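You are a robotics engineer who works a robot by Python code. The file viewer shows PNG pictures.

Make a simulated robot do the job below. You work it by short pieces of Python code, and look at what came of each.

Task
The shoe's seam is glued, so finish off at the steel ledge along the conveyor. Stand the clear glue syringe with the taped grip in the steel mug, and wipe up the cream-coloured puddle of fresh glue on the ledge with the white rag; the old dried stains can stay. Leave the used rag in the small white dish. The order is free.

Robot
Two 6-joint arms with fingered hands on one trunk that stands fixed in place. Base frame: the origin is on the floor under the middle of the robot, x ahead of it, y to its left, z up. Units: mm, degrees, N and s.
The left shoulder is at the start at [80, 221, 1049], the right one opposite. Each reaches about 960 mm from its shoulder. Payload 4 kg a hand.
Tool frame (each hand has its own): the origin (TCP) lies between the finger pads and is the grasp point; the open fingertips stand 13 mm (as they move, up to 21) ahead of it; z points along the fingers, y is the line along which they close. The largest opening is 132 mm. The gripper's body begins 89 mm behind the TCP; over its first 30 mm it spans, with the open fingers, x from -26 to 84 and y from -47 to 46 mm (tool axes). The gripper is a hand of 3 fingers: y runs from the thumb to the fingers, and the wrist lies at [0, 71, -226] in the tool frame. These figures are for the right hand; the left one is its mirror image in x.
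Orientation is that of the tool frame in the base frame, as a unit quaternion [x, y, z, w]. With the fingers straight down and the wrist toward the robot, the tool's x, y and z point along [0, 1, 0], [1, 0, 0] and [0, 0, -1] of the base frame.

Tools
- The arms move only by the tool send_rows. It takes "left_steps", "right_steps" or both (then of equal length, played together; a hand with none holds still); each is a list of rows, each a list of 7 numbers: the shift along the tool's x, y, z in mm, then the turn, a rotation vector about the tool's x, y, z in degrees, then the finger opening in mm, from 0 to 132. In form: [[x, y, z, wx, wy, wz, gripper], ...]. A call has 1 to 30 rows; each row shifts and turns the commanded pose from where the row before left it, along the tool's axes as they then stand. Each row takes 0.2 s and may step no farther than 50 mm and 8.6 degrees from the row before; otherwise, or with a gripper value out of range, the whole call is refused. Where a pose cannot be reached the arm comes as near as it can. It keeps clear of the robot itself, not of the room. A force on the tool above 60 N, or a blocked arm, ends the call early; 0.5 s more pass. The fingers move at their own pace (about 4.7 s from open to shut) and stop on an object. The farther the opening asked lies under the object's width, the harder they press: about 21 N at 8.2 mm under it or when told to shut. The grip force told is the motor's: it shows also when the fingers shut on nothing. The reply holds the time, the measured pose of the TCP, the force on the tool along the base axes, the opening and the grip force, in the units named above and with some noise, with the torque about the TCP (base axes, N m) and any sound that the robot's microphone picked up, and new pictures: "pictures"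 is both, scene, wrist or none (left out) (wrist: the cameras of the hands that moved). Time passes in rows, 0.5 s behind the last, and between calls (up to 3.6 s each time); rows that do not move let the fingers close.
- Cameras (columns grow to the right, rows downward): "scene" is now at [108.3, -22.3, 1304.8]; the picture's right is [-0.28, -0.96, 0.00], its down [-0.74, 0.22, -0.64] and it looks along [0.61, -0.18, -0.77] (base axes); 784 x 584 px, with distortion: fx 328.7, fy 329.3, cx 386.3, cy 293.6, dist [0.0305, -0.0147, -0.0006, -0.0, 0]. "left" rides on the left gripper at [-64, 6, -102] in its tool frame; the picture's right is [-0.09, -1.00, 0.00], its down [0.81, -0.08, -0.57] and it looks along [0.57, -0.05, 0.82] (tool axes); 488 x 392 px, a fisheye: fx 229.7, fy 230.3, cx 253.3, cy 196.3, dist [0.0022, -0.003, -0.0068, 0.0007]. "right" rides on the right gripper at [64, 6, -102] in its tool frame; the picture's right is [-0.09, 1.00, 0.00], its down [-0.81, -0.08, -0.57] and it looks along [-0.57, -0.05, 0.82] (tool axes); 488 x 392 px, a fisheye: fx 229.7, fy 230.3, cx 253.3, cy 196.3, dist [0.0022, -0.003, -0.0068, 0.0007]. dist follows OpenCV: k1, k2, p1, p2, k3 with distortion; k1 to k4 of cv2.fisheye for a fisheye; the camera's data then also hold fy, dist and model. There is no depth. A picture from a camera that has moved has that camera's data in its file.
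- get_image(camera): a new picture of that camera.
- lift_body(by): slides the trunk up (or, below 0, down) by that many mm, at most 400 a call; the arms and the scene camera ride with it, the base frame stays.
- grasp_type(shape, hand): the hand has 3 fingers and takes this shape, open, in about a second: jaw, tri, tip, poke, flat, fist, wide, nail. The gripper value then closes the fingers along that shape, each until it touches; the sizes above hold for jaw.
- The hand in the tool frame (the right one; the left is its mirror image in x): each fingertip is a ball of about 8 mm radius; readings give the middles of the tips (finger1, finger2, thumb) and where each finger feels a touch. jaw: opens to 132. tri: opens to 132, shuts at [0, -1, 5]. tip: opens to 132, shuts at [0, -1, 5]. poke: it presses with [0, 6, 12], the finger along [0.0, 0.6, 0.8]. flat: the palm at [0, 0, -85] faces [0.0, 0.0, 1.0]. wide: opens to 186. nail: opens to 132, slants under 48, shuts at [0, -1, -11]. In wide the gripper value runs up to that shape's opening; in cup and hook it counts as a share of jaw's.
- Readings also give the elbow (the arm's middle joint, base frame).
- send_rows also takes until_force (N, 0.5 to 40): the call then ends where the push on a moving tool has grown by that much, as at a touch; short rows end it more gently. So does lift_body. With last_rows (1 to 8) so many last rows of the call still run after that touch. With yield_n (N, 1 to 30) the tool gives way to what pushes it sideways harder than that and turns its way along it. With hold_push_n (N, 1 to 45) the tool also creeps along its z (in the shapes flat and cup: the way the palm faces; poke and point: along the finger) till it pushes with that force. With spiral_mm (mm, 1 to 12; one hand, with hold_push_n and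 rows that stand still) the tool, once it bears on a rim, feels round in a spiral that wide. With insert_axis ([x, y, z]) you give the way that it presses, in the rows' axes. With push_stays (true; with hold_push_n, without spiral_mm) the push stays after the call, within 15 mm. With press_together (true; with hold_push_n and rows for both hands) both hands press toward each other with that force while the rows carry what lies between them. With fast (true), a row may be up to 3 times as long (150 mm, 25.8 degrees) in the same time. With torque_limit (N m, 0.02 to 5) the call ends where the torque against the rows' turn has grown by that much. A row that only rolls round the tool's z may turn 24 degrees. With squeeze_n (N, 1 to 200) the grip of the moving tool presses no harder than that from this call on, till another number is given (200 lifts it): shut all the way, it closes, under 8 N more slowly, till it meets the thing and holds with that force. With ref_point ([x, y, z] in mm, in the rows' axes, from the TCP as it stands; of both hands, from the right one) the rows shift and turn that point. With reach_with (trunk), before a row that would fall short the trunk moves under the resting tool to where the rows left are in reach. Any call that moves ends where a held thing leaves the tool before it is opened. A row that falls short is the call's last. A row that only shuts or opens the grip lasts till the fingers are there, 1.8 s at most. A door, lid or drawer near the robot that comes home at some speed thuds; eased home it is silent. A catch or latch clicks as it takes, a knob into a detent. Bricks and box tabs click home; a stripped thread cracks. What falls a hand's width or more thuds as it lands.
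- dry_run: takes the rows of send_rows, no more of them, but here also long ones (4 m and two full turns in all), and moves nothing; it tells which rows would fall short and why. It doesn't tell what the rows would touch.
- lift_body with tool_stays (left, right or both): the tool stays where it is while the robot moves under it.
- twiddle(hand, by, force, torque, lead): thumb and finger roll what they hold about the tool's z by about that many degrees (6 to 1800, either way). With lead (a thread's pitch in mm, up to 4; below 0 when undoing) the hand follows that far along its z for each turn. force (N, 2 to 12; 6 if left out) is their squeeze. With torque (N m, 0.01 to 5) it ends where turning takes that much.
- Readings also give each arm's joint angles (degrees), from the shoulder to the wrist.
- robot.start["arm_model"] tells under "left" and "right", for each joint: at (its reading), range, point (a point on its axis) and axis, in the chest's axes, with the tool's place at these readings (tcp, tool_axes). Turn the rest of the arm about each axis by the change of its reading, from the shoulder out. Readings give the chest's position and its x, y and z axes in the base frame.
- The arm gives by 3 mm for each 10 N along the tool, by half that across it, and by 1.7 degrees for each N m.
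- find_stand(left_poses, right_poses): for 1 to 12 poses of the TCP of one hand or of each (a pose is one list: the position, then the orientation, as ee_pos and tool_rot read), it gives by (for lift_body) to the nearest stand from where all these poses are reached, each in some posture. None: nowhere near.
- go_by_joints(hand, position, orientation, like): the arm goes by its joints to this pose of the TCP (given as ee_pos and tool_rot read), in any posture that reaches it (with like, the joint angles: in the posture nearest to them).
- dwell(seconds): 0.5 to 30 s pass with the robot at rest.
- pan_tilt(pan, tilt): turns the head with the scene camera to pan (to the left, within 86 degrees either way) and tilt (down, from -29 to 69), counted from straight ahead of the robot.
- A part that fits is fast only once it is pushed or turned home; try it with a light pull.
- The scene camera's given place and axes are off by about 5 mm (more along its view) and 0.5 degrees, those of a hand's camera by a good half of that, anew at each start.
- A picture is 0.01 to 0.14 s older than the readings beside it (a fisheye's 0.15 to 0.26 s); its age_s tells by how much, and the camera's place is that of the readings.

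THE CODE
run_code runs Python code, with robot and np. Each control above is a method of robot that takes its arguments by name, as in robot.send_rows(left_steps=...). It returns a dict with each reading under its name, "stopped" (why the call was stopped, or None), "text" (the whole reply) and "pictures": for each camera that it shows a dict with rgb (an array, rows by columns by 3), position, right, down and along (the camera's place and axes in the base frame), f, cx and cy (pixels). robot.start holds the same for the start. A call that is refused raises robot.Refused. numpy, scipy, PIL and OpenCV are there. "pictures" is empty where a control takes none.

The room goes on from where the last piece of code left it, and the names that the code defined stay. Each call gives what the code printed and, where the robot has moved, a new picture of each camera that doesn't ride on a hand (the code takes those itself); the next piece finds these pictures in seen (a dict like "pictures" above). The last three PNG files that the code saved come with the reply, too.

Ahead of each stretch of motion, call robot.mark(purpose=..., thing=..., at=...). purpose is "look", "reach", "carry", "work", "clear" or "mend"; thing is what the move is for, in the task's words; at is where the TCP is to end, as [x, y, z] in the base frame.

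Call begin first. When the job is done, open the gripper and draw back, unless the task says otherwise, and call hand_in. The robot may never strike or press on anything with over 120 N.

Request:
begin()

```text
The code runs in /workdir/runs/start0.
clock: 0.0
left_ee_pos: [282.5, 428.2, 488.8]
left_tool_rot: [0.685, 0.686, 0.248, -0.004]
left_ft_force: [0.4, 0.1, -0.9]
left_ft_torque: [-0.03, 0.0, 0.01]
left_grip_width: 132.2
left_grip_force: 0.0
left_shape: jaw
left_fingertips: [[-12.3, 74.1, 4.9], [12.5, 73.9, 4.4], [-0.3, -75.2, 5.2]]
left_joint angles: [33.2, -23.5, 0.0, 123.4, -27.5, -106.1, -32.3]
left_elbow: [-15.8, 157.8, 688.9]
right_ee_pos: [261.4, -217.1, 1096.8]
right_tool_rot: [0.707, 0.708, 0.001, 0.0]
right_ft_force: [0.2, 0.2, 0.5]
right_ft_torque: [-0.02, -0.02, -0.02]
right_grip_width: 131.7
right_grip_force: 0.1
right_shape: jaw
right_fingertips: [[12.0, 73.4, 5.0], [-12.3, 73.6, 5.3], [0.3, -75.1, 4.3]]
right_joint angles: [-0.9, 77.1, 0.0, 130.3, -0.6, 112.7, 0.4]
right_elbow: [453.5, -216.0, 1003.2]
trunk travel left (down, up): [-301.0, 539.0]
chest position: [2.9, -0.6, 1048.4]
chest axes: [[1.0, -0.0002, -0.0018], [0.0002, 1.0, -0.0001], [0.0018, 0.0001, 1.0]]
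head pan, tilt: [-16.4, 50.1]
at 0 s; pictures: scene
```

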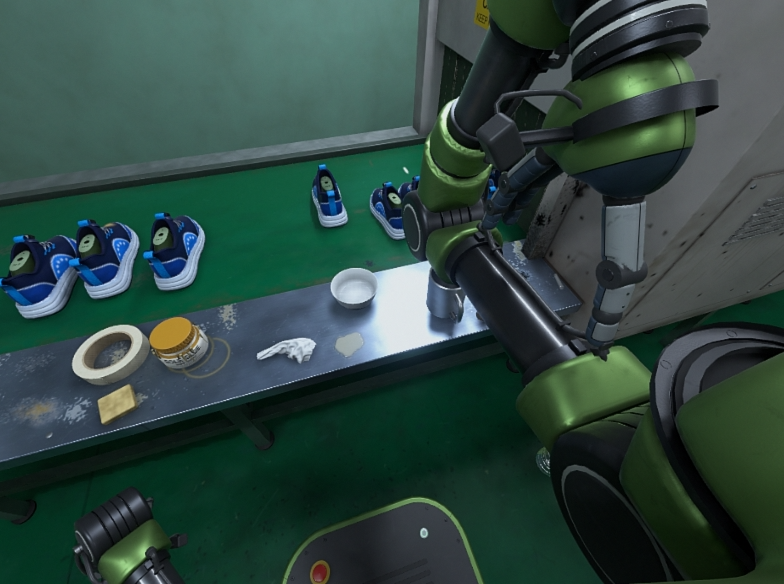

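```python
from PIL import Image
import json
print(robot.start.keys())
print(json.dumps(robot.start["arm_model"], default=lambda o:o.tolist()))
def save(p,name,scale=2,crop=None):
    im=Image.fromarray(p['rgb'])
    if crop: im=im.crop(crop)
    im=im.resize((int(im.width*scale),int(im.height*scale)),Image.BICUBIC)
    im.save(name)
P={}
for c in ['scene','left','right']:
    r=robot.get_image(camera=c)
    P[c]=r['pictures'][c]
    print({k:v for k,v in P[c].items() if k!='rgb'})
    save(P[c],c+'.png')
print(r['text'])
```

```text
dict_keys(['stopped', 'text', 'clock', 'left_ee_pos', 'left_tool_rot', 'left_ft_force', 'left_ft_torque', 'left_grip_width', 'left_grip_force', 'left_shape', 'left_fingertips', 'left_joint angles', 'left_elbow', 'right_ee_pos', 'right_tool_rot', 'right_ft_force', 'right_ft_torque', 'right_grip_width', 'right_grip_force', 'right_shape', 'right_fingertips', 'right_joint angles', 'right_elbow', 'trunk travel left (down, up)', 'chest position', 'chest axes', 'head pan, tilt', 'pictures', 'arm_model'])
{"left": {"at": [33.2, -23.46, 0.0, 123.45, -27.48, -106.07, -32.33], "range": [[-107.0, 107.0], [-66.0, 124.0], [0.0, 0.0], [2.0, 147.0], [-164.0, 164.0], [-115.0, 115.0], [-172.0, 172.0]], "point": [[78.0, 220.7, 103.9], [78.1, 220.7, 0.3], [40.8, 196.2, -103.0], [-17.0, 158.1, -359.0], [78.7, 220.7, -377.2], [270.3, 346.1, -336.5], [246.1, 367.3, -398.7]], "axis": [[-0.0018, -0.0001, 1.0], [0.5476, -0.8367, 0.0009], [0.0, 0.0, 0.0], [0.5476, -0.8367, 0.0009], [-0.8238, -0.5393, -0.1749], [0.5536, -0.6985, -0.4535], [0.3456, -0.3028, 0.8882]], "slides": [false, false, false, false, false, false, false], "tcp": [279.9, 428.1, -558.1], "tool_axes": [[-0.0625, 0.937, 0.3438], [0.9394, -0.0611, 0.3373], [0.3371, 0.344, -0.8764]]}, "right": {"at": [-0.88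, 77.1, 0.0, 130.25, -0.64, 112.7, 0.43], "range": [[-107.0, 107.0], [-66.0, 124.0], [0.0, 0.0], [2.0, 147.0], [-164.0, 164.0], [-115.0, 115.0], [-172.0, 172.0]], "point": [[78.0, -220.9, 103.9], [78.1, -220.9, 0.3], [187.8, -219.2, -24.7], [452.2, -215.1, -45.8], [435.4, -215.4, 68.8], [328.2, -217.1, 275.2], [283.3, -217.0, 221.4]], "axis": [[0.0018, 0.0001, -1.0], [0.0154, -0.9999, -0.0001], [0.0, 0.0, 0.0], [0.0154, -0.9999, -0.0001], [-0.461, -0.0072, 0.8874], [0.0056, -1.0, -0.0052], [-0.6407, 0.0004, -0.7678]], "slides": [false, false, false, false, false, false, false], "tcp": [258.1, -217.0, 49.4], "tool_axes": [[0.0002, 1.0, 0.0003], [1.0, -0.0002, 0.0028], [0.0028, 0.0003, -1.0]]}}
{'position': array([ 108.3,  -22.3, 1304.8]), 'right': array([-2.822e-01, -9.593e-01,  6.000e-04]), 'down': array([-0.7369,  0.2164, -0.6405]), 'along': array([ 0.6143, -0.1812, -0.768 ]), 'f': 328.7, 'cx': 386.3, 'cy': 293.6, 'fy': 329.3, 'dist': array([ 0.0305, -0.0147, -0.0006, -0.    ,  0.    ]), 'model': 'radial', 'age_s': 0.066}
{'position': array([257.1, 333.6, 558.2]), 'right': array([-0.9311, -0.0248, -0.3642]), 'down': array([-0.3124,  0.5701,  0.7599]), 'along': array([ 0.1887,  0.8212, -0.5386]), 'f': 229.7, 'cx': 253.3, 'cy': 196.3, 'fy': 230.3, 'dist': array([ 0.0022, -0.003 , -0.0068,  0.0007]), 'model': 'fisheye', 'age_s': 0.205}
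{'position': array([ 267.7, -153.9, 1198.1]), 'right': array([ 0.9956, -0.0938, -0.0013]), 'down': array([-0.076 , -0.8146,  0.5749]), 'along': array([-0.055 , -0.5724, -0.8181]), 'f': 229.7, 'cx': 253.3, 'cy': 196.3, 'fy': 230.3, 'dist': array([ 0.0022, -0.003 , -0.0068,  0.0007]), 'model': 'fisheye', 'age_s': 0.196}
taken
at 0 s; pictures: scene.png, left.png, right.png
```

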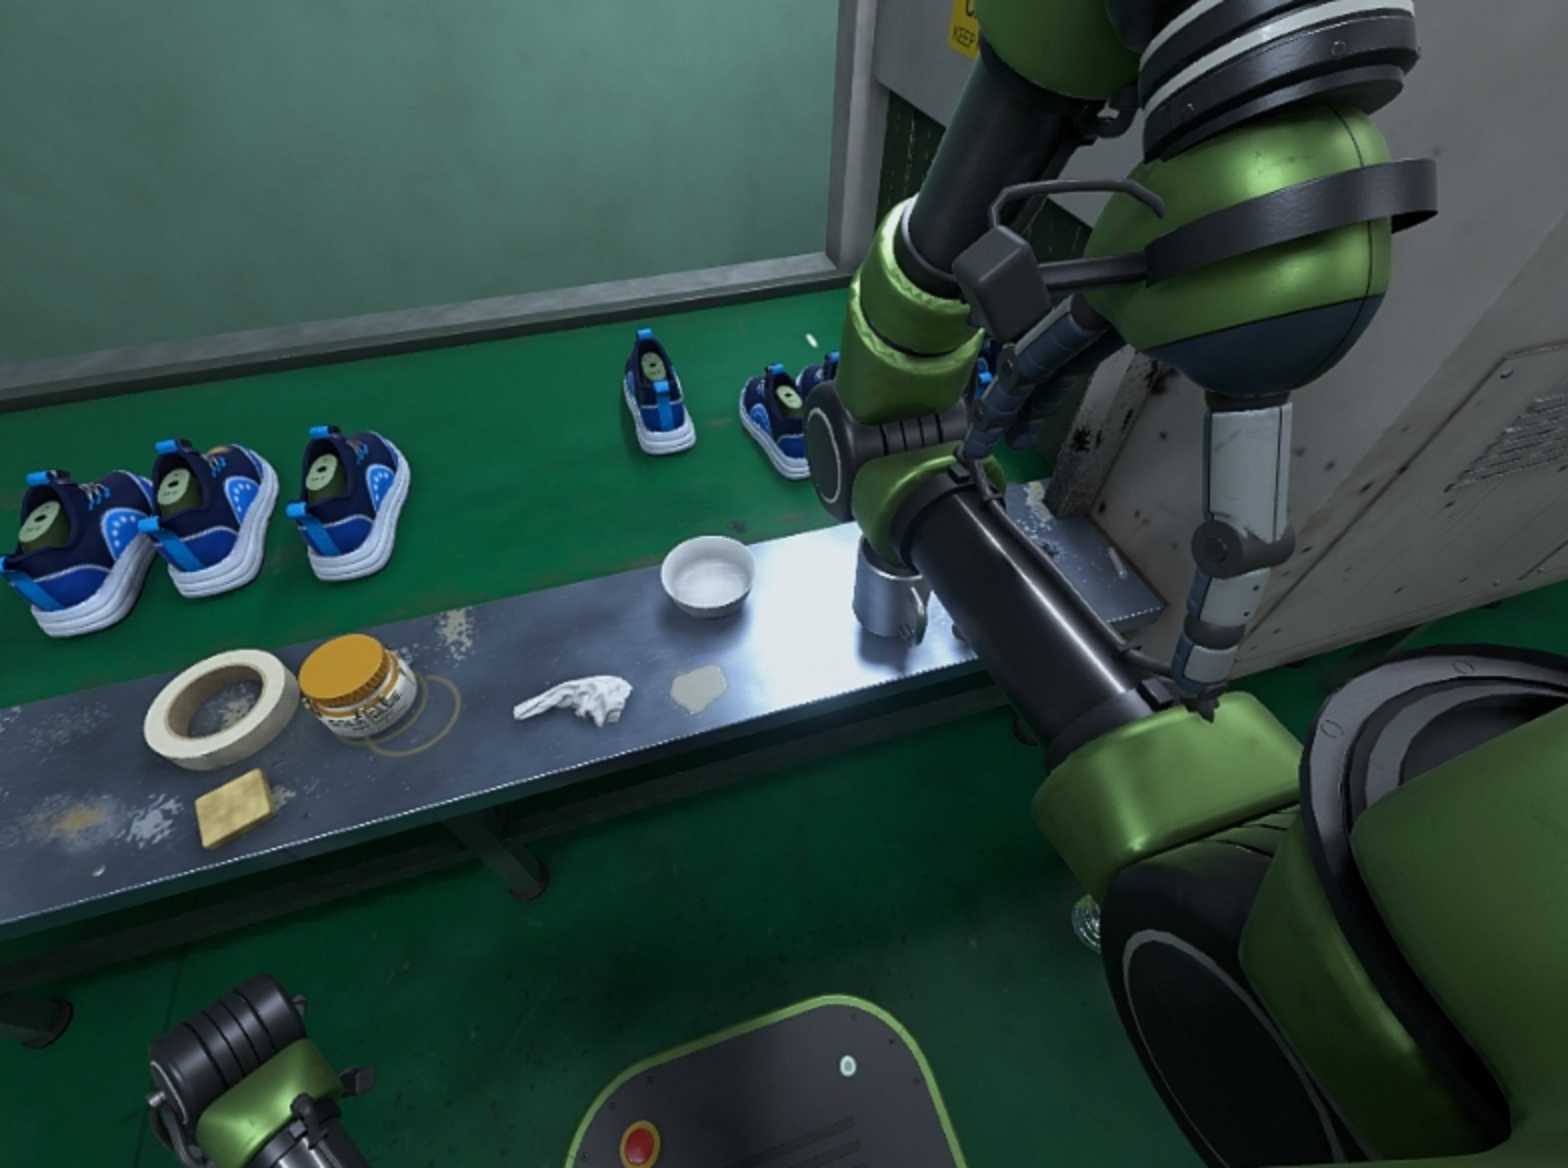

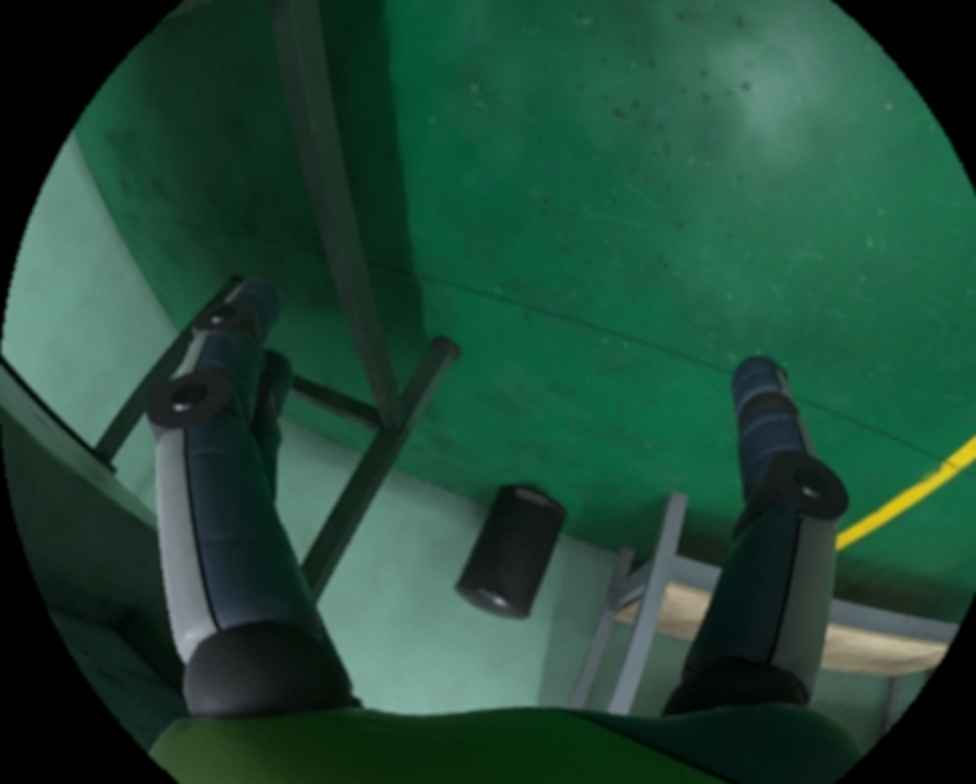

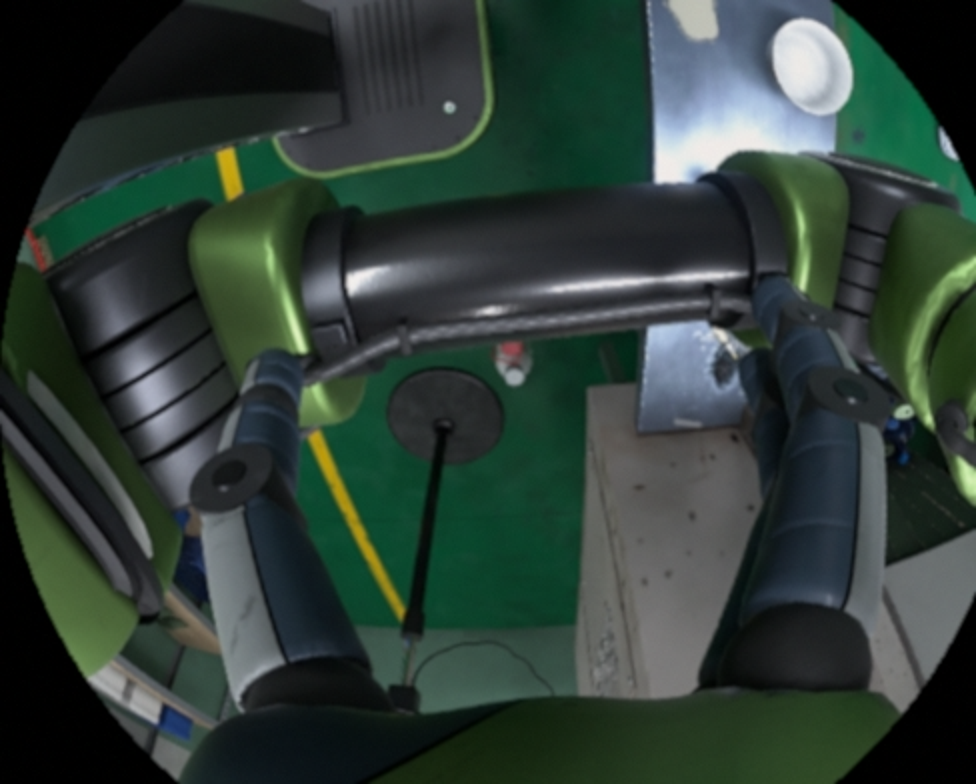

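```python
import cv2
from scipy.spatial.transform import Rotation as Rot, Slerp
from scipy.optimize import least_squares
np.set_printoptions(precision=2,suppress=True,linewidth=160)
def Kof(p): return np.array([[p['f'],0,p['cx']],[0,p['fy'],p['cy']],[0,0,1.]])
def Rof(p):
    R=np.stack([p['right'],p['down'],p['along']],1); u,s,vt=np.linalg.svd(R); return u@vt
def ray(p,u,v):
    pt=np.array([[[u,v]]],float)
    if p['model']=='fisheye':
        x=(u-p['cx'])/p['f'];y=(v-p['cy'])/p['fy'];td=np.hypot(x,y);k=p['dist'];t=td
        for _ in range(20): t=td/(1+k[0]*t**2+k[1]*t**4+k[2]*t**6+k[3]*t**8)
        d=np.array([np.sin(t)*x/max(td,1e-9),np.sin(t)*y/max(td,1e-9),np.cos(t)])
    else:
        n=cv2.undistortPoints(pt,Kof(p),np.array(p['dist']))[0,0]; d=np.array([n[0],n[1],1])
    d=Rof(p)@d; return d/np.linalg.norm(d)
def onz(p,u,v,z):
    d=ray(p,u,v);o=np.array(p['position']);return o+d*(z-o[2])/d[2]
def proj(p,X):
    X=np.atleast_2d(np.array(X,float)); c=(X-p['position'])@Rof(p);k=p['dist']
    if p['model']=='fisheye':
        r=np.hypot(c[:,0],c[:,1]);t=np.arctan2(r,c[:,2]);td=t*(1+k[0]*t**2+k[1]*t**4+k[2]*t**6+k[3]*t**8)
        x=c[:,0]/np.maximum(r,1e-9)*td;y=c[:,1]/np.maximum(r,1e-9)*td
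    else:
        a=c[:,0]/c[:,2];b=c[:,1]/c[:,2];r2=a*a+b*b;f=1+k[0]*r2+k[1]*r2**2+k[4]*r2**3
        x=a*f+2*k[2]*a*b+k[3]*(r2+2*a*a);y=b*f+k[2]*(r2+2*b*b)+2*k[3]*a*b
    return np.stack([x*p['f']+p['cx'],y*p['fy']+p['cy']],1)
def tri(obs):
    A=np.zeros((3,3));b=np.zeros(3);L=[]
    for p,u,v in obs:
        d=ray(p,u,v);M=np.eye(3)-np.outer(d,d);A+=M;b+=M@p['position'];L.append((M,p['position']))
    X=np.linalg.solve(A,b);return X,[round(float(np.linalg.norm(M@(X-o))),1) for M,o in L]
def zoom(p,name,crop,scale=6,grid=10,pts=None):
    from PIL import ImageDraw
    im=Image.fromarray(p['rgb']).crop(crop); im=im.resize((im.width*scale,im.height*scale),Image.BICUBIC)
    d=ImageDraw.Draw(im)
    for x in range(-(-crop[0]//grid)*grid,crop[2],grid):
        X=(x-crop[0]+.5)*scale; d.line([X,0,X,6],fill='yellow'); d.text((X-8,8),str(x),fill='yellow')
    for y in range(-(-crop[1]//grid)*grid,crop[3],grid):
        Y=(y-crop[1]+.5)*scale; d.line([0,Y,6,Y],fill='yellow'); d.text((8,Y-5),str(y),fill='yellow')
    if pts is not None:
        for u,v in pts:
            X=(u-crop[0]+.5)*scale;Y=(v-crop[1]+.5)*scale; d.ellipse([X-2,Y-2,X+2,Y+2],fill='red')
    im.save(name)
S0=P['scene'];R0=P['right']
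print('dish',tri([(S0,353.5,285.5),(R0,406,32.5)]))
print('corner',tri([(S0,583,303.5),(R0,318,216)]))
print('mark',tri([(S0,558,281),(R0,343.5,211)]))
zoom(S0,'a.png',(240,250,400,380),7)
zoom(S0,'b.png',(410,220,600,350),6)
zoom(R0,'c.png',(300,0,460,230),5)
```

```text
dish (array([580.56, -87.84, 765.31]), [1.2, 1.2])
corner (array([ 391.  , -517.77,  781.23]), [0.4, 0.4])
mark (array([ 453.26, -502.17,  787.84]), [1.7, 1.7])
at 0 s; pictures: a.png, b.png, c.png
```

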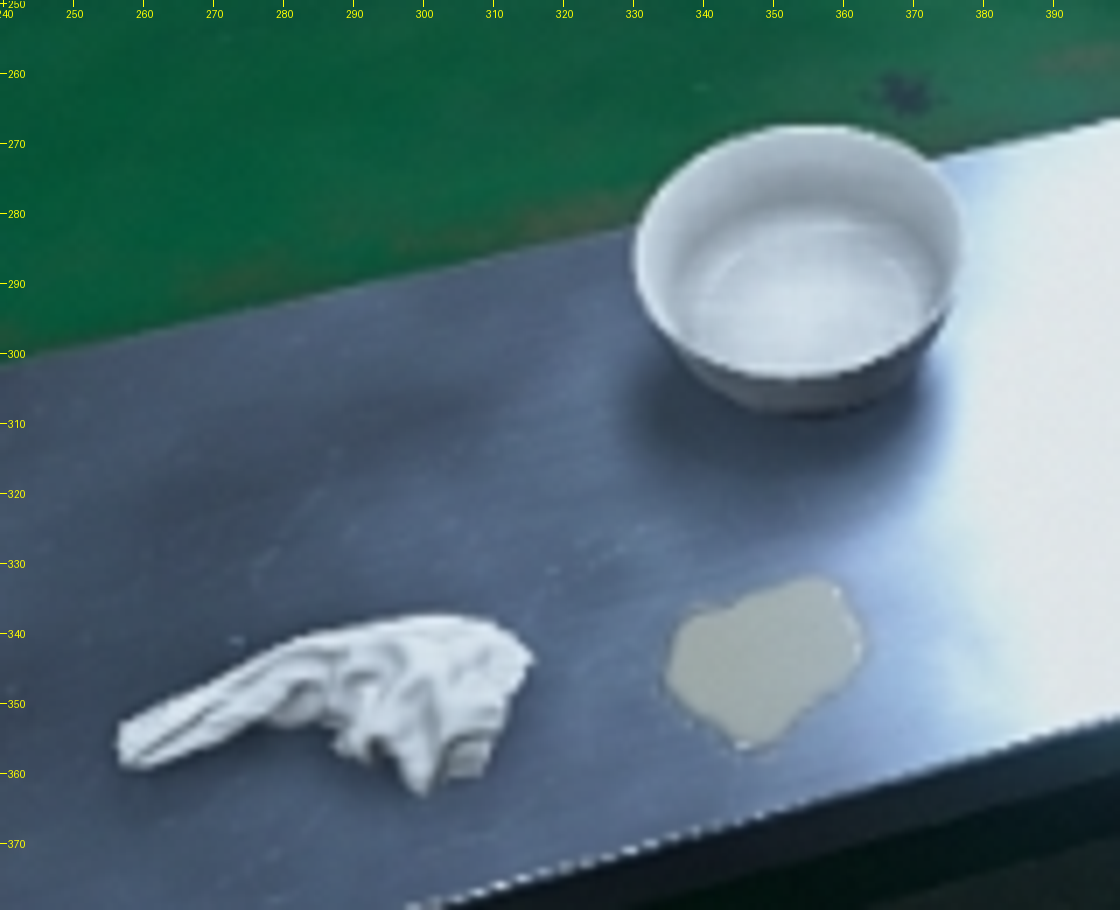

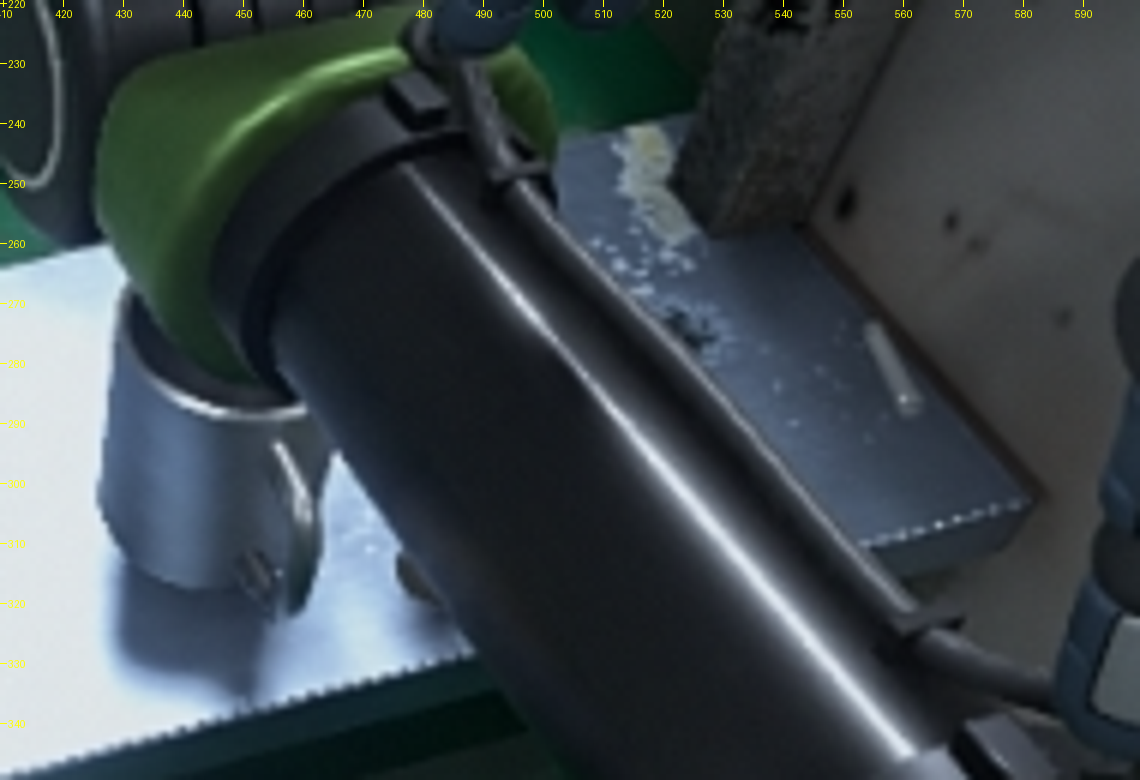

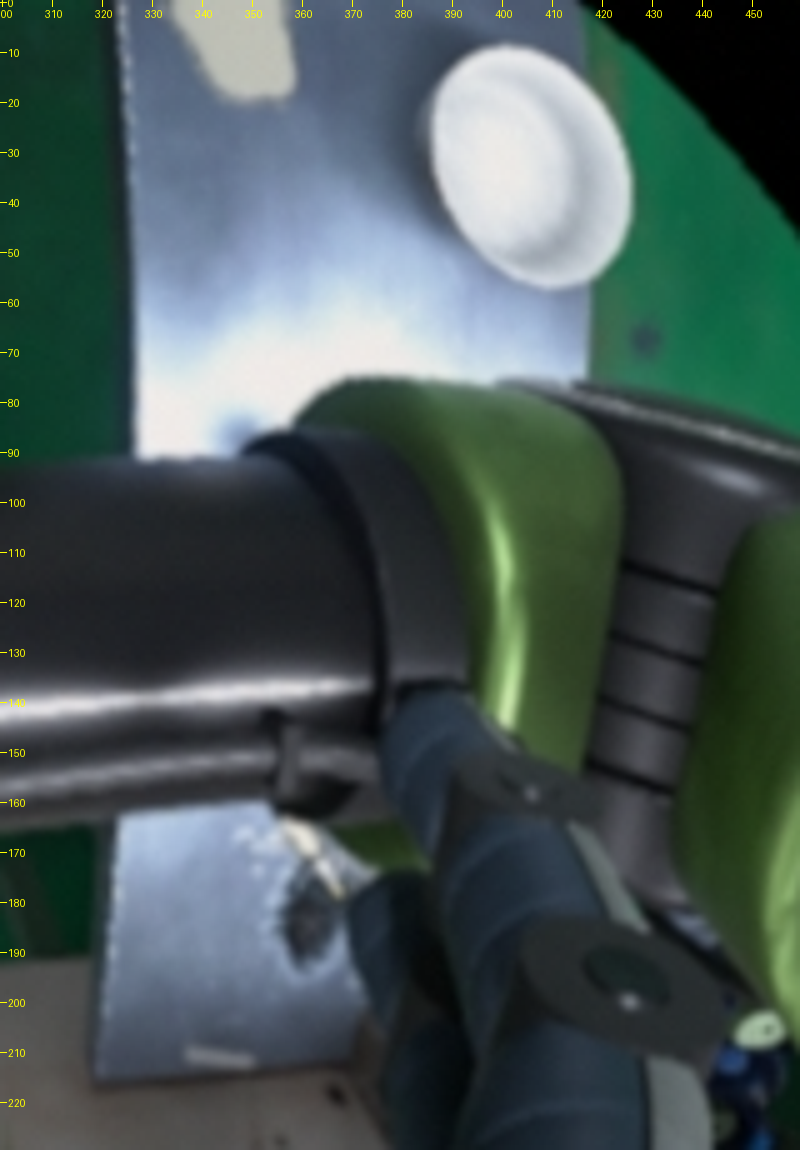

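```python
print('spot',tri([(S0,368.5,263),(R0,428.5,67.5)]))
print('puddle corner',tri([(S0,358,333),(R0,357.5,18)]))
for z in [720,740,760,780]:
    print(z,[onz(S0,u,v,z)[:2] for u,v in [(305,377),(399,352),(487,327.5),(581,303),(2,460)]],[onz(R0,u,v,z)[:2] for u,v in [(324,10),(326.5,85),(322.5,165),(318.5,214)]])
    print('  back',[onz(S0,u,v,z)[:2] for u,v in [(245,300.5),(399,266.5)]],[onz(R0,u,v,z)[:2] for u,v in [(417,5),(417.5,70)]])
AM=robot.start['arm_model']
CH=np.array(robot.start['chest position'])
def fk(side,q,chest=None):
    m=AM[side]; chest=CH if chest is None else chest
    R=np.eye(3);t=np.zeros(3);pts=[]
    for i in range(7):
        a=np.array(m['axis'][i]);p=np.array(m['point'][i])
        pts.append(R@p+t+chest)
        if np.linalg.norm(a)<.5: continue
        Ri=Rot.from_rotvec(a/np.linalg.norm(a)*np.radians(q[i]-m['at'][i])).as_matrix()
        t=t+R@(p-Ri@p);R=R@Ri
    T=np.array(m['tool_axes']).T;u,s,vt=np.linalg.svd(T)
    return R@np.array(m['tcp'])+t+chest,R@(u@vt),np.array(pts)
IDX=[0,1,3,4,5,6]
def ik(side,pos,Rm,q0,chest=None):
    rg=np.array(AM[side]['range'])[IDX]
    def f(x):
        q=np.zeros(7);q[IDX]=x;p,R,_=fk(side,q,chest)
        return np.r_[p-pos,300*Rot.from_matrix(R@Rm.T).as_rotvec()]
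    x0=np.clip(np.array(q0,float)[IDX],rg[:,0]+.01,rg[:,1]-.01)
    s=least_squares(f,x0,bounds=(rg[:,0],rg[:,1]),max_nfev=60)
    q=np.zeros(7);q[IDX]=s.x;return q,np.linalg.norm(s.fun)
def ikall(side,pos,Rm,n=25,chest=None):
    rg=np.array(AM[side]['range']);out=[];rs=np.random.RandomState(0)
    for i in range(n):
        q,e=ik(side,np.array(pos,float),Rm,rs.uniform(rg[:,0],rg[:,1]),chest)
        if e<1 and not any(np.abs(q-o).max()<3 for o in out): out.append(q)
    return out
def RT(z,y):
    z=np.array(z,float);z/=np.linalg.norm(z);y=np.array(y,float);y-=z*(y@z);y/=np.linalg.norm(y);return np.stack([np.cross(y,z),y,z],1)
print(fk('right',robot.start['right_joint angles']))
print(fk('left',robot.start['left_joint angles'])[:2],Rot.from_quat(robot.start['left_tool_rot']).as_matrix())
```

```text
spot (array([ 724.36, -154.9 ,  677.51]), [1.5, 1.5])
puddle corner (array([481.68, -71.72, 731.72]), [0.1, 0.1])
720 [array([421.38,  46.85]), array([ 421.98, -141.64]), array([ 425.68, -339.42]), array([ 426.47, -571.72]), array([415.16, 534.27])] [array([414.69, -59.5 ]), array([ 413.2 , -222.18]), array([ 409.6 , -412.58]), array([ 409.93, -564.72])]
  back [array([646.64, 152.51]), array([ 651.19, -215.29])] [array([651.77,   0.13]), array([ 648.84, -167.76])]
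740 [array([410.67,  44.49]), array([ 411.25, -137.56]), array([ 414.83, -328.57]), array([ 415.59, -552.93]), array([404.66, 515.23])] [array([408.54, -63.45]), array([ 407.12, -219.32]), array([ 403.66, -401.76]), array([ 403.98, -547.53])]
  back [array([628.23, 146.53]), array([ 632.62, -208.69])] [array([635.71,  -6.31]), array([ 632.89, -167.18])]
760 [array([399.96,  42.12]), array([ 400.52, -133.48]), array([ 403.97, -317.73]), array([ 404.71, -534.14]), array([394.17, 496.2 ])] [array([402.39, -67.4 ]), array([ 401.03, -216.46]), array([ 397.72, -390.94]), array([ 398.03, -530.35])]
  back [array([609.82, 140.55]), array([ 614.06, -202.09])] [array([619.64, -12.76]), array([ 616.95, -166.6 ])]
780 [array([389.26,  39.76]), array([ 389.8, -129.4]), array([ 393.12, -306.88]), array([ 393.82, -515.35]), array([383.67, 477.17])] [array([396.24, -71.35]), array([ 394.94, -213.61]), array([ 391.79, -380.12]), array([ 392.08, -513.16])]
  back [array([591.41, 134.57]), array([ 595.49, -195.49])] [array([603.57, -19.2 ]), array([ 601.  , -166.02])]
(array([ 260.92, -217.61, 1097.63]), array([[-0.,  1.,  0.],
       [ 1.,  0.,  0.],
       [ 0.,  0., -1.]]), array([[  80.9 , -221.5 , 1152.3 ],
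       [  81.  , -221.5 , 1048.7 ],
       [ 190.7 , -219.76, 1023.7 ],
       [ 455.1 , -215.57, 1002.6 ],
       [ 438.2 , -215.88, 1117.19],
       [ 330.82, -217.62, 1323.49],
       [ 285.97, -217.58, 1269.65]]))
(array([282.18, 427.24, 489.77]), array([[-0.06,  0.94,  0.34],
       [ 0.94, -0.06,  0.34],
       [ 0.34,  0.34, -0.88]])) [[-0.06  0.94  0.33]
 [ 0.94 -0.06  0.35]
 [ 0.34  0.33 -0.88]]
at 0 s; pictures: none, as the robot has not moved
```

```python
Z=745
for n,(u,v,dz) in dict(rag=(300,348,12),tail=(258,356,5),puddle=(348,344,0),dish=(353.5,285.5,35),mugtop=(449,274,85),mugbot=(444,303,0),syr=(479,314,10),jar=(186,352,0)).items(): print(n,onz(S0,u,v,Z+dz))
print('tip',onz(R0,368,178,Z+5),onz(R0,356,164,Z+5))
for ang in [0,45,90,135,180,225,270,315]:
    y=[np.cos(np.radians(ang)),np.sin(np.radians(ang)),0]
    for n,pos in dict(rag=[465,45,755],pud=[455,-50,755],dish=[565,-85,790]).items():
        print(ang,n,[q.round(0).tolist() for q in ikall('right',pos,RT([0,0,-1],y),10)])
```

```text
rag [463.64  43.97 757.  ]
tail [473.29 122.63 750.  ]
puddle [453.79 -45.85 745.  ]
dish [569.11 -85.65 780.  ]
mugtop [ 501.45 -267.45  830.  ]
mugbot [ 495.5  -266.73  745.  ]
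syr [ 441.49 -320.36  755.  ]
jar [524.52 254.7  745.  ]
tip [ 523.39 -438.98  750.  ] [ 483.98 -398.4   750.  ]
0 rag []
0 pud []
0 dish []
45 rag []
45 pud []
45 dish []
90 rag []
90 pud []
90 dish []
135 rag []
135 pud []
135 dish []
180 rag [[-40.0, 24.0, 0.0, 122.0, 154.0, 111.0, 23.0], [-40.0, 24.0, 0.0, 122.0, -26.0, -111.0, -157.0]]
180 pud [[-29.0, 17.0, 0.0, 133.0, 160.0, 113.0, 15.0], [-29.0, 17.0, 0.0, 133.0, -20.0, -113.0, -165.0]]
180 dish [[-18.0, 30.0, 0.0, 118.0, -12.0, -109.0, -170.0]]
225 rag []
225 pud [[-21.0, 17.0, 0.0, 134.0, -163.0, 112.0, -13.0], [-21.0, 17.0, 0.0, 134.0, 17.0, -112.0, 167.0]]
225 dish [[-11.0, 31.0, 0.0, 116.0, -158.0, 111.0, -19.0], [-11.0, 31.0, 0.0, 116.0, 22.0, -111.0, 161.0]]
270 rag []
270 pud []
270 dish []
315 rag []
315 pud []
315 dish []
at 0 s; pictures: none, as the robot has not moved
```

```python
import time;t0=time.time()
for up in [150,280,380]:
  ch=CH+[0,0,up]
  for ang in [0,45,90,135,180,225,270,315]:
    y=[np.cos(np.radians(ang)),np.sin(np.radians(ang)),0]
    s=''
    for n,pos in dict(rag=[465,45,755],dish=[565,-85,810],syr=[470,-360,755]).items():
        s+=f" {n} "+str([q[IDX].round(0).astype(int).tolist() for q in ikall('right',pos,RT([0,0,-1],y),8,ch) if q[5]>0])
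    print(up,ang,s)
print(time.time()-t0)
```

```text
150 0  rag [] dish [] syr []
150 45  rag [] dish [] syr []
150 90  rag [] dish [] syr [[10, 7, 115, 138, 108, 62]]
150 135  rag [[-43, 16, 102, 137, 111, 70]] dish [[-23, 22, 104, 142, 105, 51]] syr [[15, 1, 122, 161, 88, 25]]
150 180  rag [[-40, 9, 112, 155, 89, 34]] dish [] syr []
150 225  rag [] dish [[-11, 18, 111, -159, 93, -26]] syr [[29, 6, 116, -140, 105, -57]]
150 270  rag [[-27, 12, 108, -145, 98, -51]] dish [[-8, 24, 101, -137, 112, -61]] syr []
150 315  rag [] dish [] syr []
280 0  rag [] dish [] syr []
280 45  rag [] dish [] syr []
280 90  rag [] dish [[-23, 23, 79, 140, 114, 100]] syr [[10, 2, 98, 141, 92, 76]]
280 135  rag [[-44, 12, 86, 140, 95, 84]] dish [[-23, 15, 91, 143, 89, 63]] syr [[15, -5, 106, 159, 67, 33]]
280 180  rag [[-40, 5, 95, 154, 70, 43]] dish [] syr [[24, -5, 106, -164, 65, -26]]
280 225  rag [] dish [[-11, 10, 97, -158, 74, -33]] syr [[29, 1, 100, -142, 88, -71]]
280 270  rag [[-27, 8, 92, -145, 81, -63]] dish [[-8, 17, 88, -140, 97, -74]] syr [[28, 9, 90, -141, 115, -107]]
280 315  rag [[-27, 16, 80, -140, 107, -100]] dish [] syr []
380 0  rag [[-30, 28, 45, -160, 108, -149]] dish [] syr []
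380 45  rag [] dish [] syr [[11, 12, 69, 147, 104, 122]]
380 90  rag [[-41, 24, 51, 150, 103, 132]] dish [[-23, 24, 61, 143, 101, 111]] syr [[10, 3, 80, 140, 79, 87]]
380 135  rag [[-44, 14, 66, 140, 82, 95]] dish [[-23, 14, 75, 142, 76, 73]] syr [[15, -4, 88, 155, 51, 40]]
380 180  rag [[-40, 6, 77, 149, 55, 52]] dish [] syr [[24, -4, 89, -160, 49, -32]]
380 225  rag [] dish [[-11, 9, 82, -155, 59, -40]] syr [[29, 2, 82, -140, 75, -82]]
380 270  rag [[-27, 9, 73, -141, 67, -74]] dish [[-8, 17, 71, -140, 84, -85]] syr [[28, 11, 71, -145, 101, -117]]
380 315  rag [[-27, 19, 60, -142, 93, -112]] dish [[-9, 27, 56, -147, 107, -123]] syr []
15.641262531280518
at 0 s; pictures: none, as the robot has not moved
```

```python
def hd(a): return np.array([np.cos(np.radians(a)),np.sin(np.radians(a)),0])
DN=np.array([0,0,-1.])
def show(side,pos,Rm,ch,n=10): return [q[IDX].round(0).astype(int).tolist() for q in ikall(side,pos,Rm,n,ch)]
for up in [260,320]:
    ch=CH+[0,0,up]
    for n,pos in dict(rag=[465,45,755],ragup=[465,45,880],pud=[455,-90,755],dish=[565,-85,900]).items():
        print(up,'L',n,show('left',pos,RT(DN,hd(180)),ch))
    for ang in [215,35]:
        for t in [0,20]:
            z=DN*np.cos(np.radians(t))+hd(-55)*np.sin(np.radians(t))
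            print(up,'R grasp',ang,t,show('right',[465,-350,757],RT(z,hd(ang)),ch))
    for h in [0,45,90,125]:
        z=hd(h)*np.cos(np.radians(30))+DN*.5
        print(up,'R place',h,'camdown',show('right',[500,-267,880],RT(z,hd(h+90)),ch),'camup',show('right',[500,-267,880],RT(z,hd(h-90)),ch))
```

```text
260 L rag [[-29, -3, 107, 160, 69, 30], [-29, -3, 107, -20, -69, -150]]
260 L ragup [[-29, 3, 123, 162, 90, 23], [-29, 3, 123, -18, -90, -157]]
260 L pud [[-46, 8, 94, 152, 74, 47], [-46, 8, 94, -28, -74, -133]]
260 L dish [[-36, 26, 94, 158, 86, 31], [-36, 26, 94, -22, -86, -149]]
260 R grasp 215 0 [[27, -2, 106, -145, 85, -60], [27, -2, 106, 35, -85, 120]]
260 R grasp 215 20 [[21, -12, 114, -155, 66, -66], [21, -12, 114, 25, -66, 114]]
260 R grasp 35 0 []
260 R grasp 35 20 []
260 R place 0 camdown [[-6, -24, 127, -54, -61, -51], [-6, -24, 127, 126, 61, 129]] camup [[28, -19, 124, -117, 79, -139], [28, -19, 124, 63, -79, 41]]
260 R place 45 camdown [[30, -17, 122, -141, 49, 28], [30, -17, 122, 39, -49, -152]] camup []
260 R place 90 camdown [[35, 7, 98, -114, 87, -3]] camup []
260 R place 125 camdown [[28, 24, 74, -111, 110, -20], [28, 24, 74, 69, -110, 160]] camup []
320 L rag [[-29, -4, 98, 159, 60, 34], [-29, -4, 98, -21, -60, -146]]
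320 L ragup [[-29, -1, 116, 161, 80, 27], [-29, -1, 116, -19, -80, -153]]
320 L pud [[-46, 8, 85, 150, 66, 52], [-46, 8, 85, -30, -66, -128]]
320 L dish [[-36, 23, 88, 157, 78, 35], [-36, 23, 88, -23, -78, -145]]
320 R grasp 215 0 [[27, -2, 97, -144, 76, -65], [27, -2, 97, 36, -77, 115]]
320 R grasp 215 20 [[21, -12, 104, -153, 57, -71], [21, -12, 104, 27, -57, 109]]
320 R grasp 35 0 []
320 R grasp 35 20 [[4, 3, 89, 139, 111, 140], [4, 3, 89, -41, -111, -40]]
320 R place 0 camdown [[-6, -24, 117, -60, -56, -41], [-6, -24, 117, 120, 56, 139]] camup [[28, -20, 115, -115, 75, -148], [28, -20, 114, 65, -75, 32]]
320 R place 45 camdown [[30, -18, 113, -134, 41, 18], [30, -18, 113, 46, -41, -162]] camup []
320 R place 90 camdown [[35, 6, 89, -113, 83, -12], [35, 6, 89, 67, -83, 168]] camup []
320 R place 125 camdown [[28, 25, 63, -114, 106, -30], [28, 25, 63, 66, -106, 150]] camup []
at 0 s; pictures: none, as the robot has not moved
```

```python
robot.mark(purpose="reach",thing="white rag",at=[282,428,789])
r=robot.lift_body(by=300)
print(r['text'])
S1=robot.get_image(camera='scene')['pictures']['scene']
R1=robot.get_image(camera='right')['pictures']['right']
print(S1['position'])
save(S1,'a.png');save(R1,'b.png')
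```

```text
clock: 4.3
left_ee_pos: [281.6, 429.1, 789.1]
left_tool_rot: [0.685, 0.685, 0.246, -0.005]
left_ft_force: [0.6, 0.6, -0.9]
left_ft_torque: [-0.04, 0.02, -0.01]
left_grip_width: 132.2
left_grip_force: 0.1
left_shape: jaw
left_fingertips: [[-12.3, 74.1, 4.9], [12.5, 73.9, 4.4], [-0.3, -75.2, 5.2]]
left_joint angles: [33.2, -23.5, 0.0, 123.5, -27.5, -106.2, -32.4]
left_elbow: [-16.5, 158.4, 989.2]
right_ee_pos: [261.9, -216.9, 1396.5]
right_tool_rot: [0.707, 0.708, 0.001, -0.001]
right_ft_force: [-0.2, 0.6, 0.1]
right_ft_torque: [0.02, 0.03, 0.02]
right_grip_width: 131.7
right_grip_force: 0.1
right_shape: jaw
right_fingertips: [[12.0, 73.4, 5.0], [-12.3, 73.6, 5.3], [0.3, -75.1, 4.3]]
right_joint angles: [-0.9, 77.1, 0.0, 130.3, -0.7, 112.6, 0.5]
right_elbow: [457.5, -217.4, 1302.2]
trunk travel left (down, up): [-601.0, 239.0]
chest position: [1.9, 0.3, 1347.5]
chest axes: [[1.0, 0.0, -0.0018], [0.0, 1.0, -0.0001], [0.0018, 0.0001, 1.0]]
head pan, tilt: [-16.4, 50.1]
[ 108.9  -22.2 1604.3]
at 4 s; pictures: scene, a.png, b.png
```

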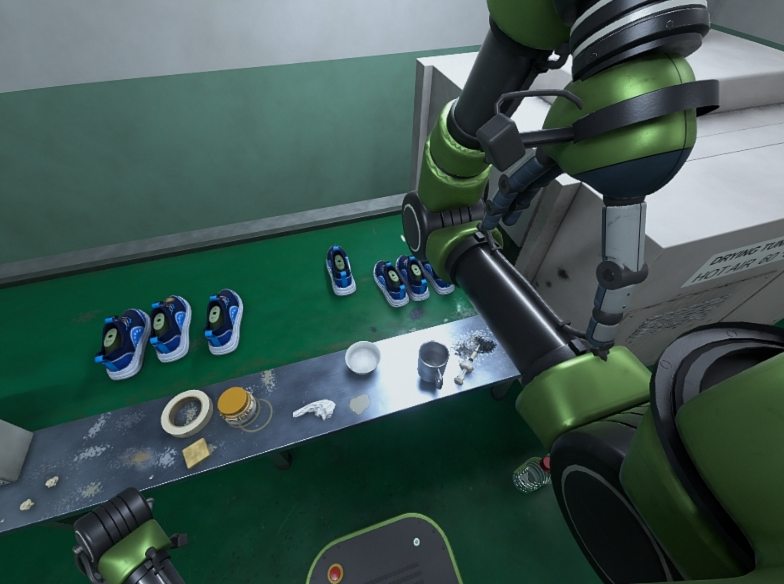

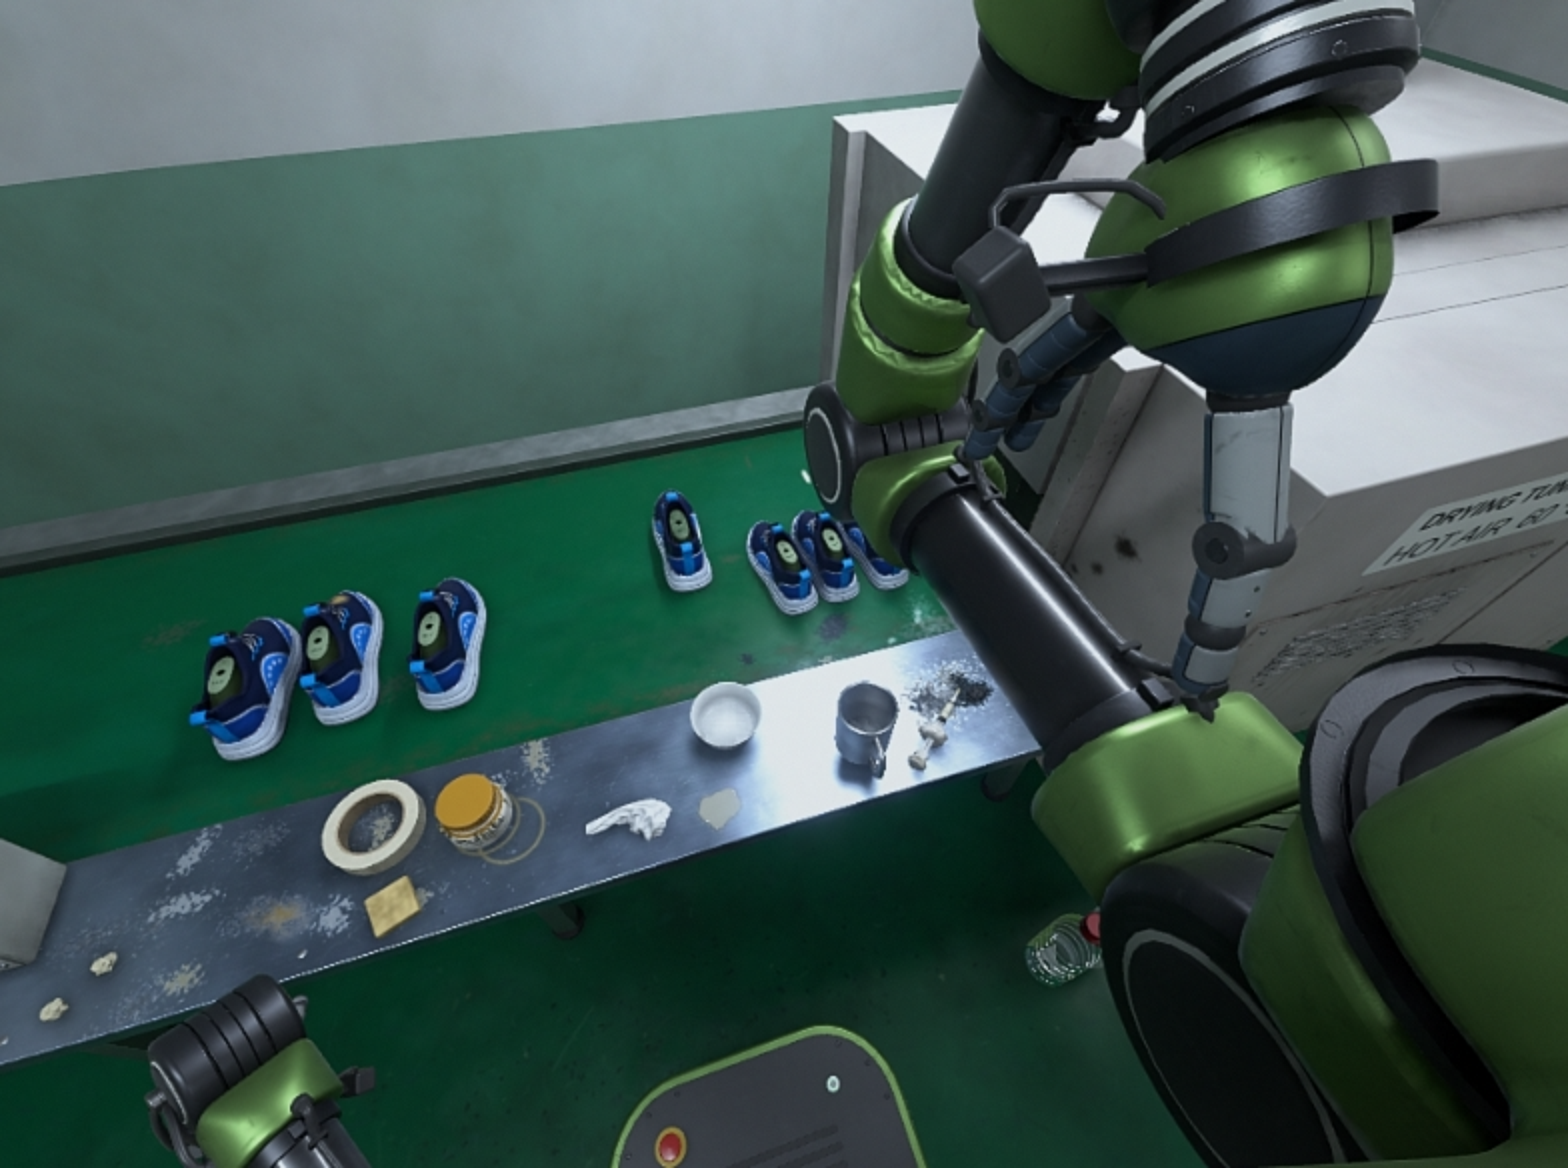

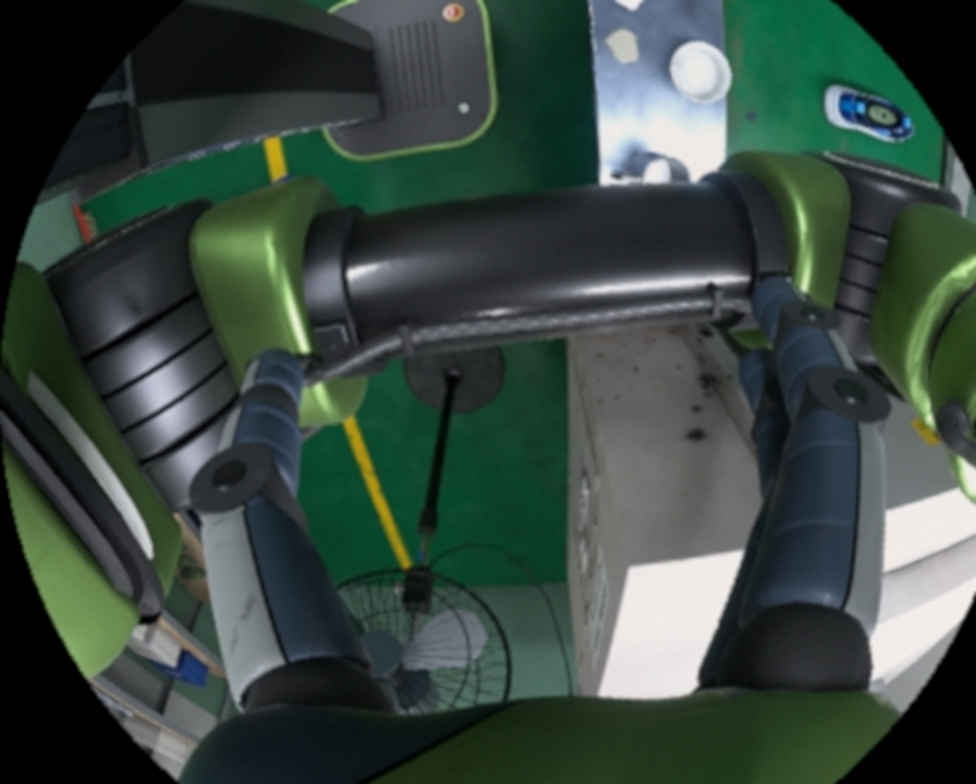

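```python
CH1=np.array(r['chest position'])
def avg(cam,n=6):
    ps=[robot.get_image(camera=cam)['pictures'][cam] for _ in range(n)]
    p=dict(ps[-1]);p['rgb']=np.mean([q['rgb'].astype(float) for q in ps],0).round().astype(np.uint8)
    for k in ['position','right','down','along']: p[k]=np.mean([q[k] for q in ps],0)
    return p
S1=avg('scene')
zoom(S1,'a.png',(405,320,510,405),11)
zoom(S1,'b.png',(285,325,395,430),10)
zoom(R1,'c.png',(285,0,385,100),8)
```

```text
at 4 s; pictures: a.png, b.png, c.png
```

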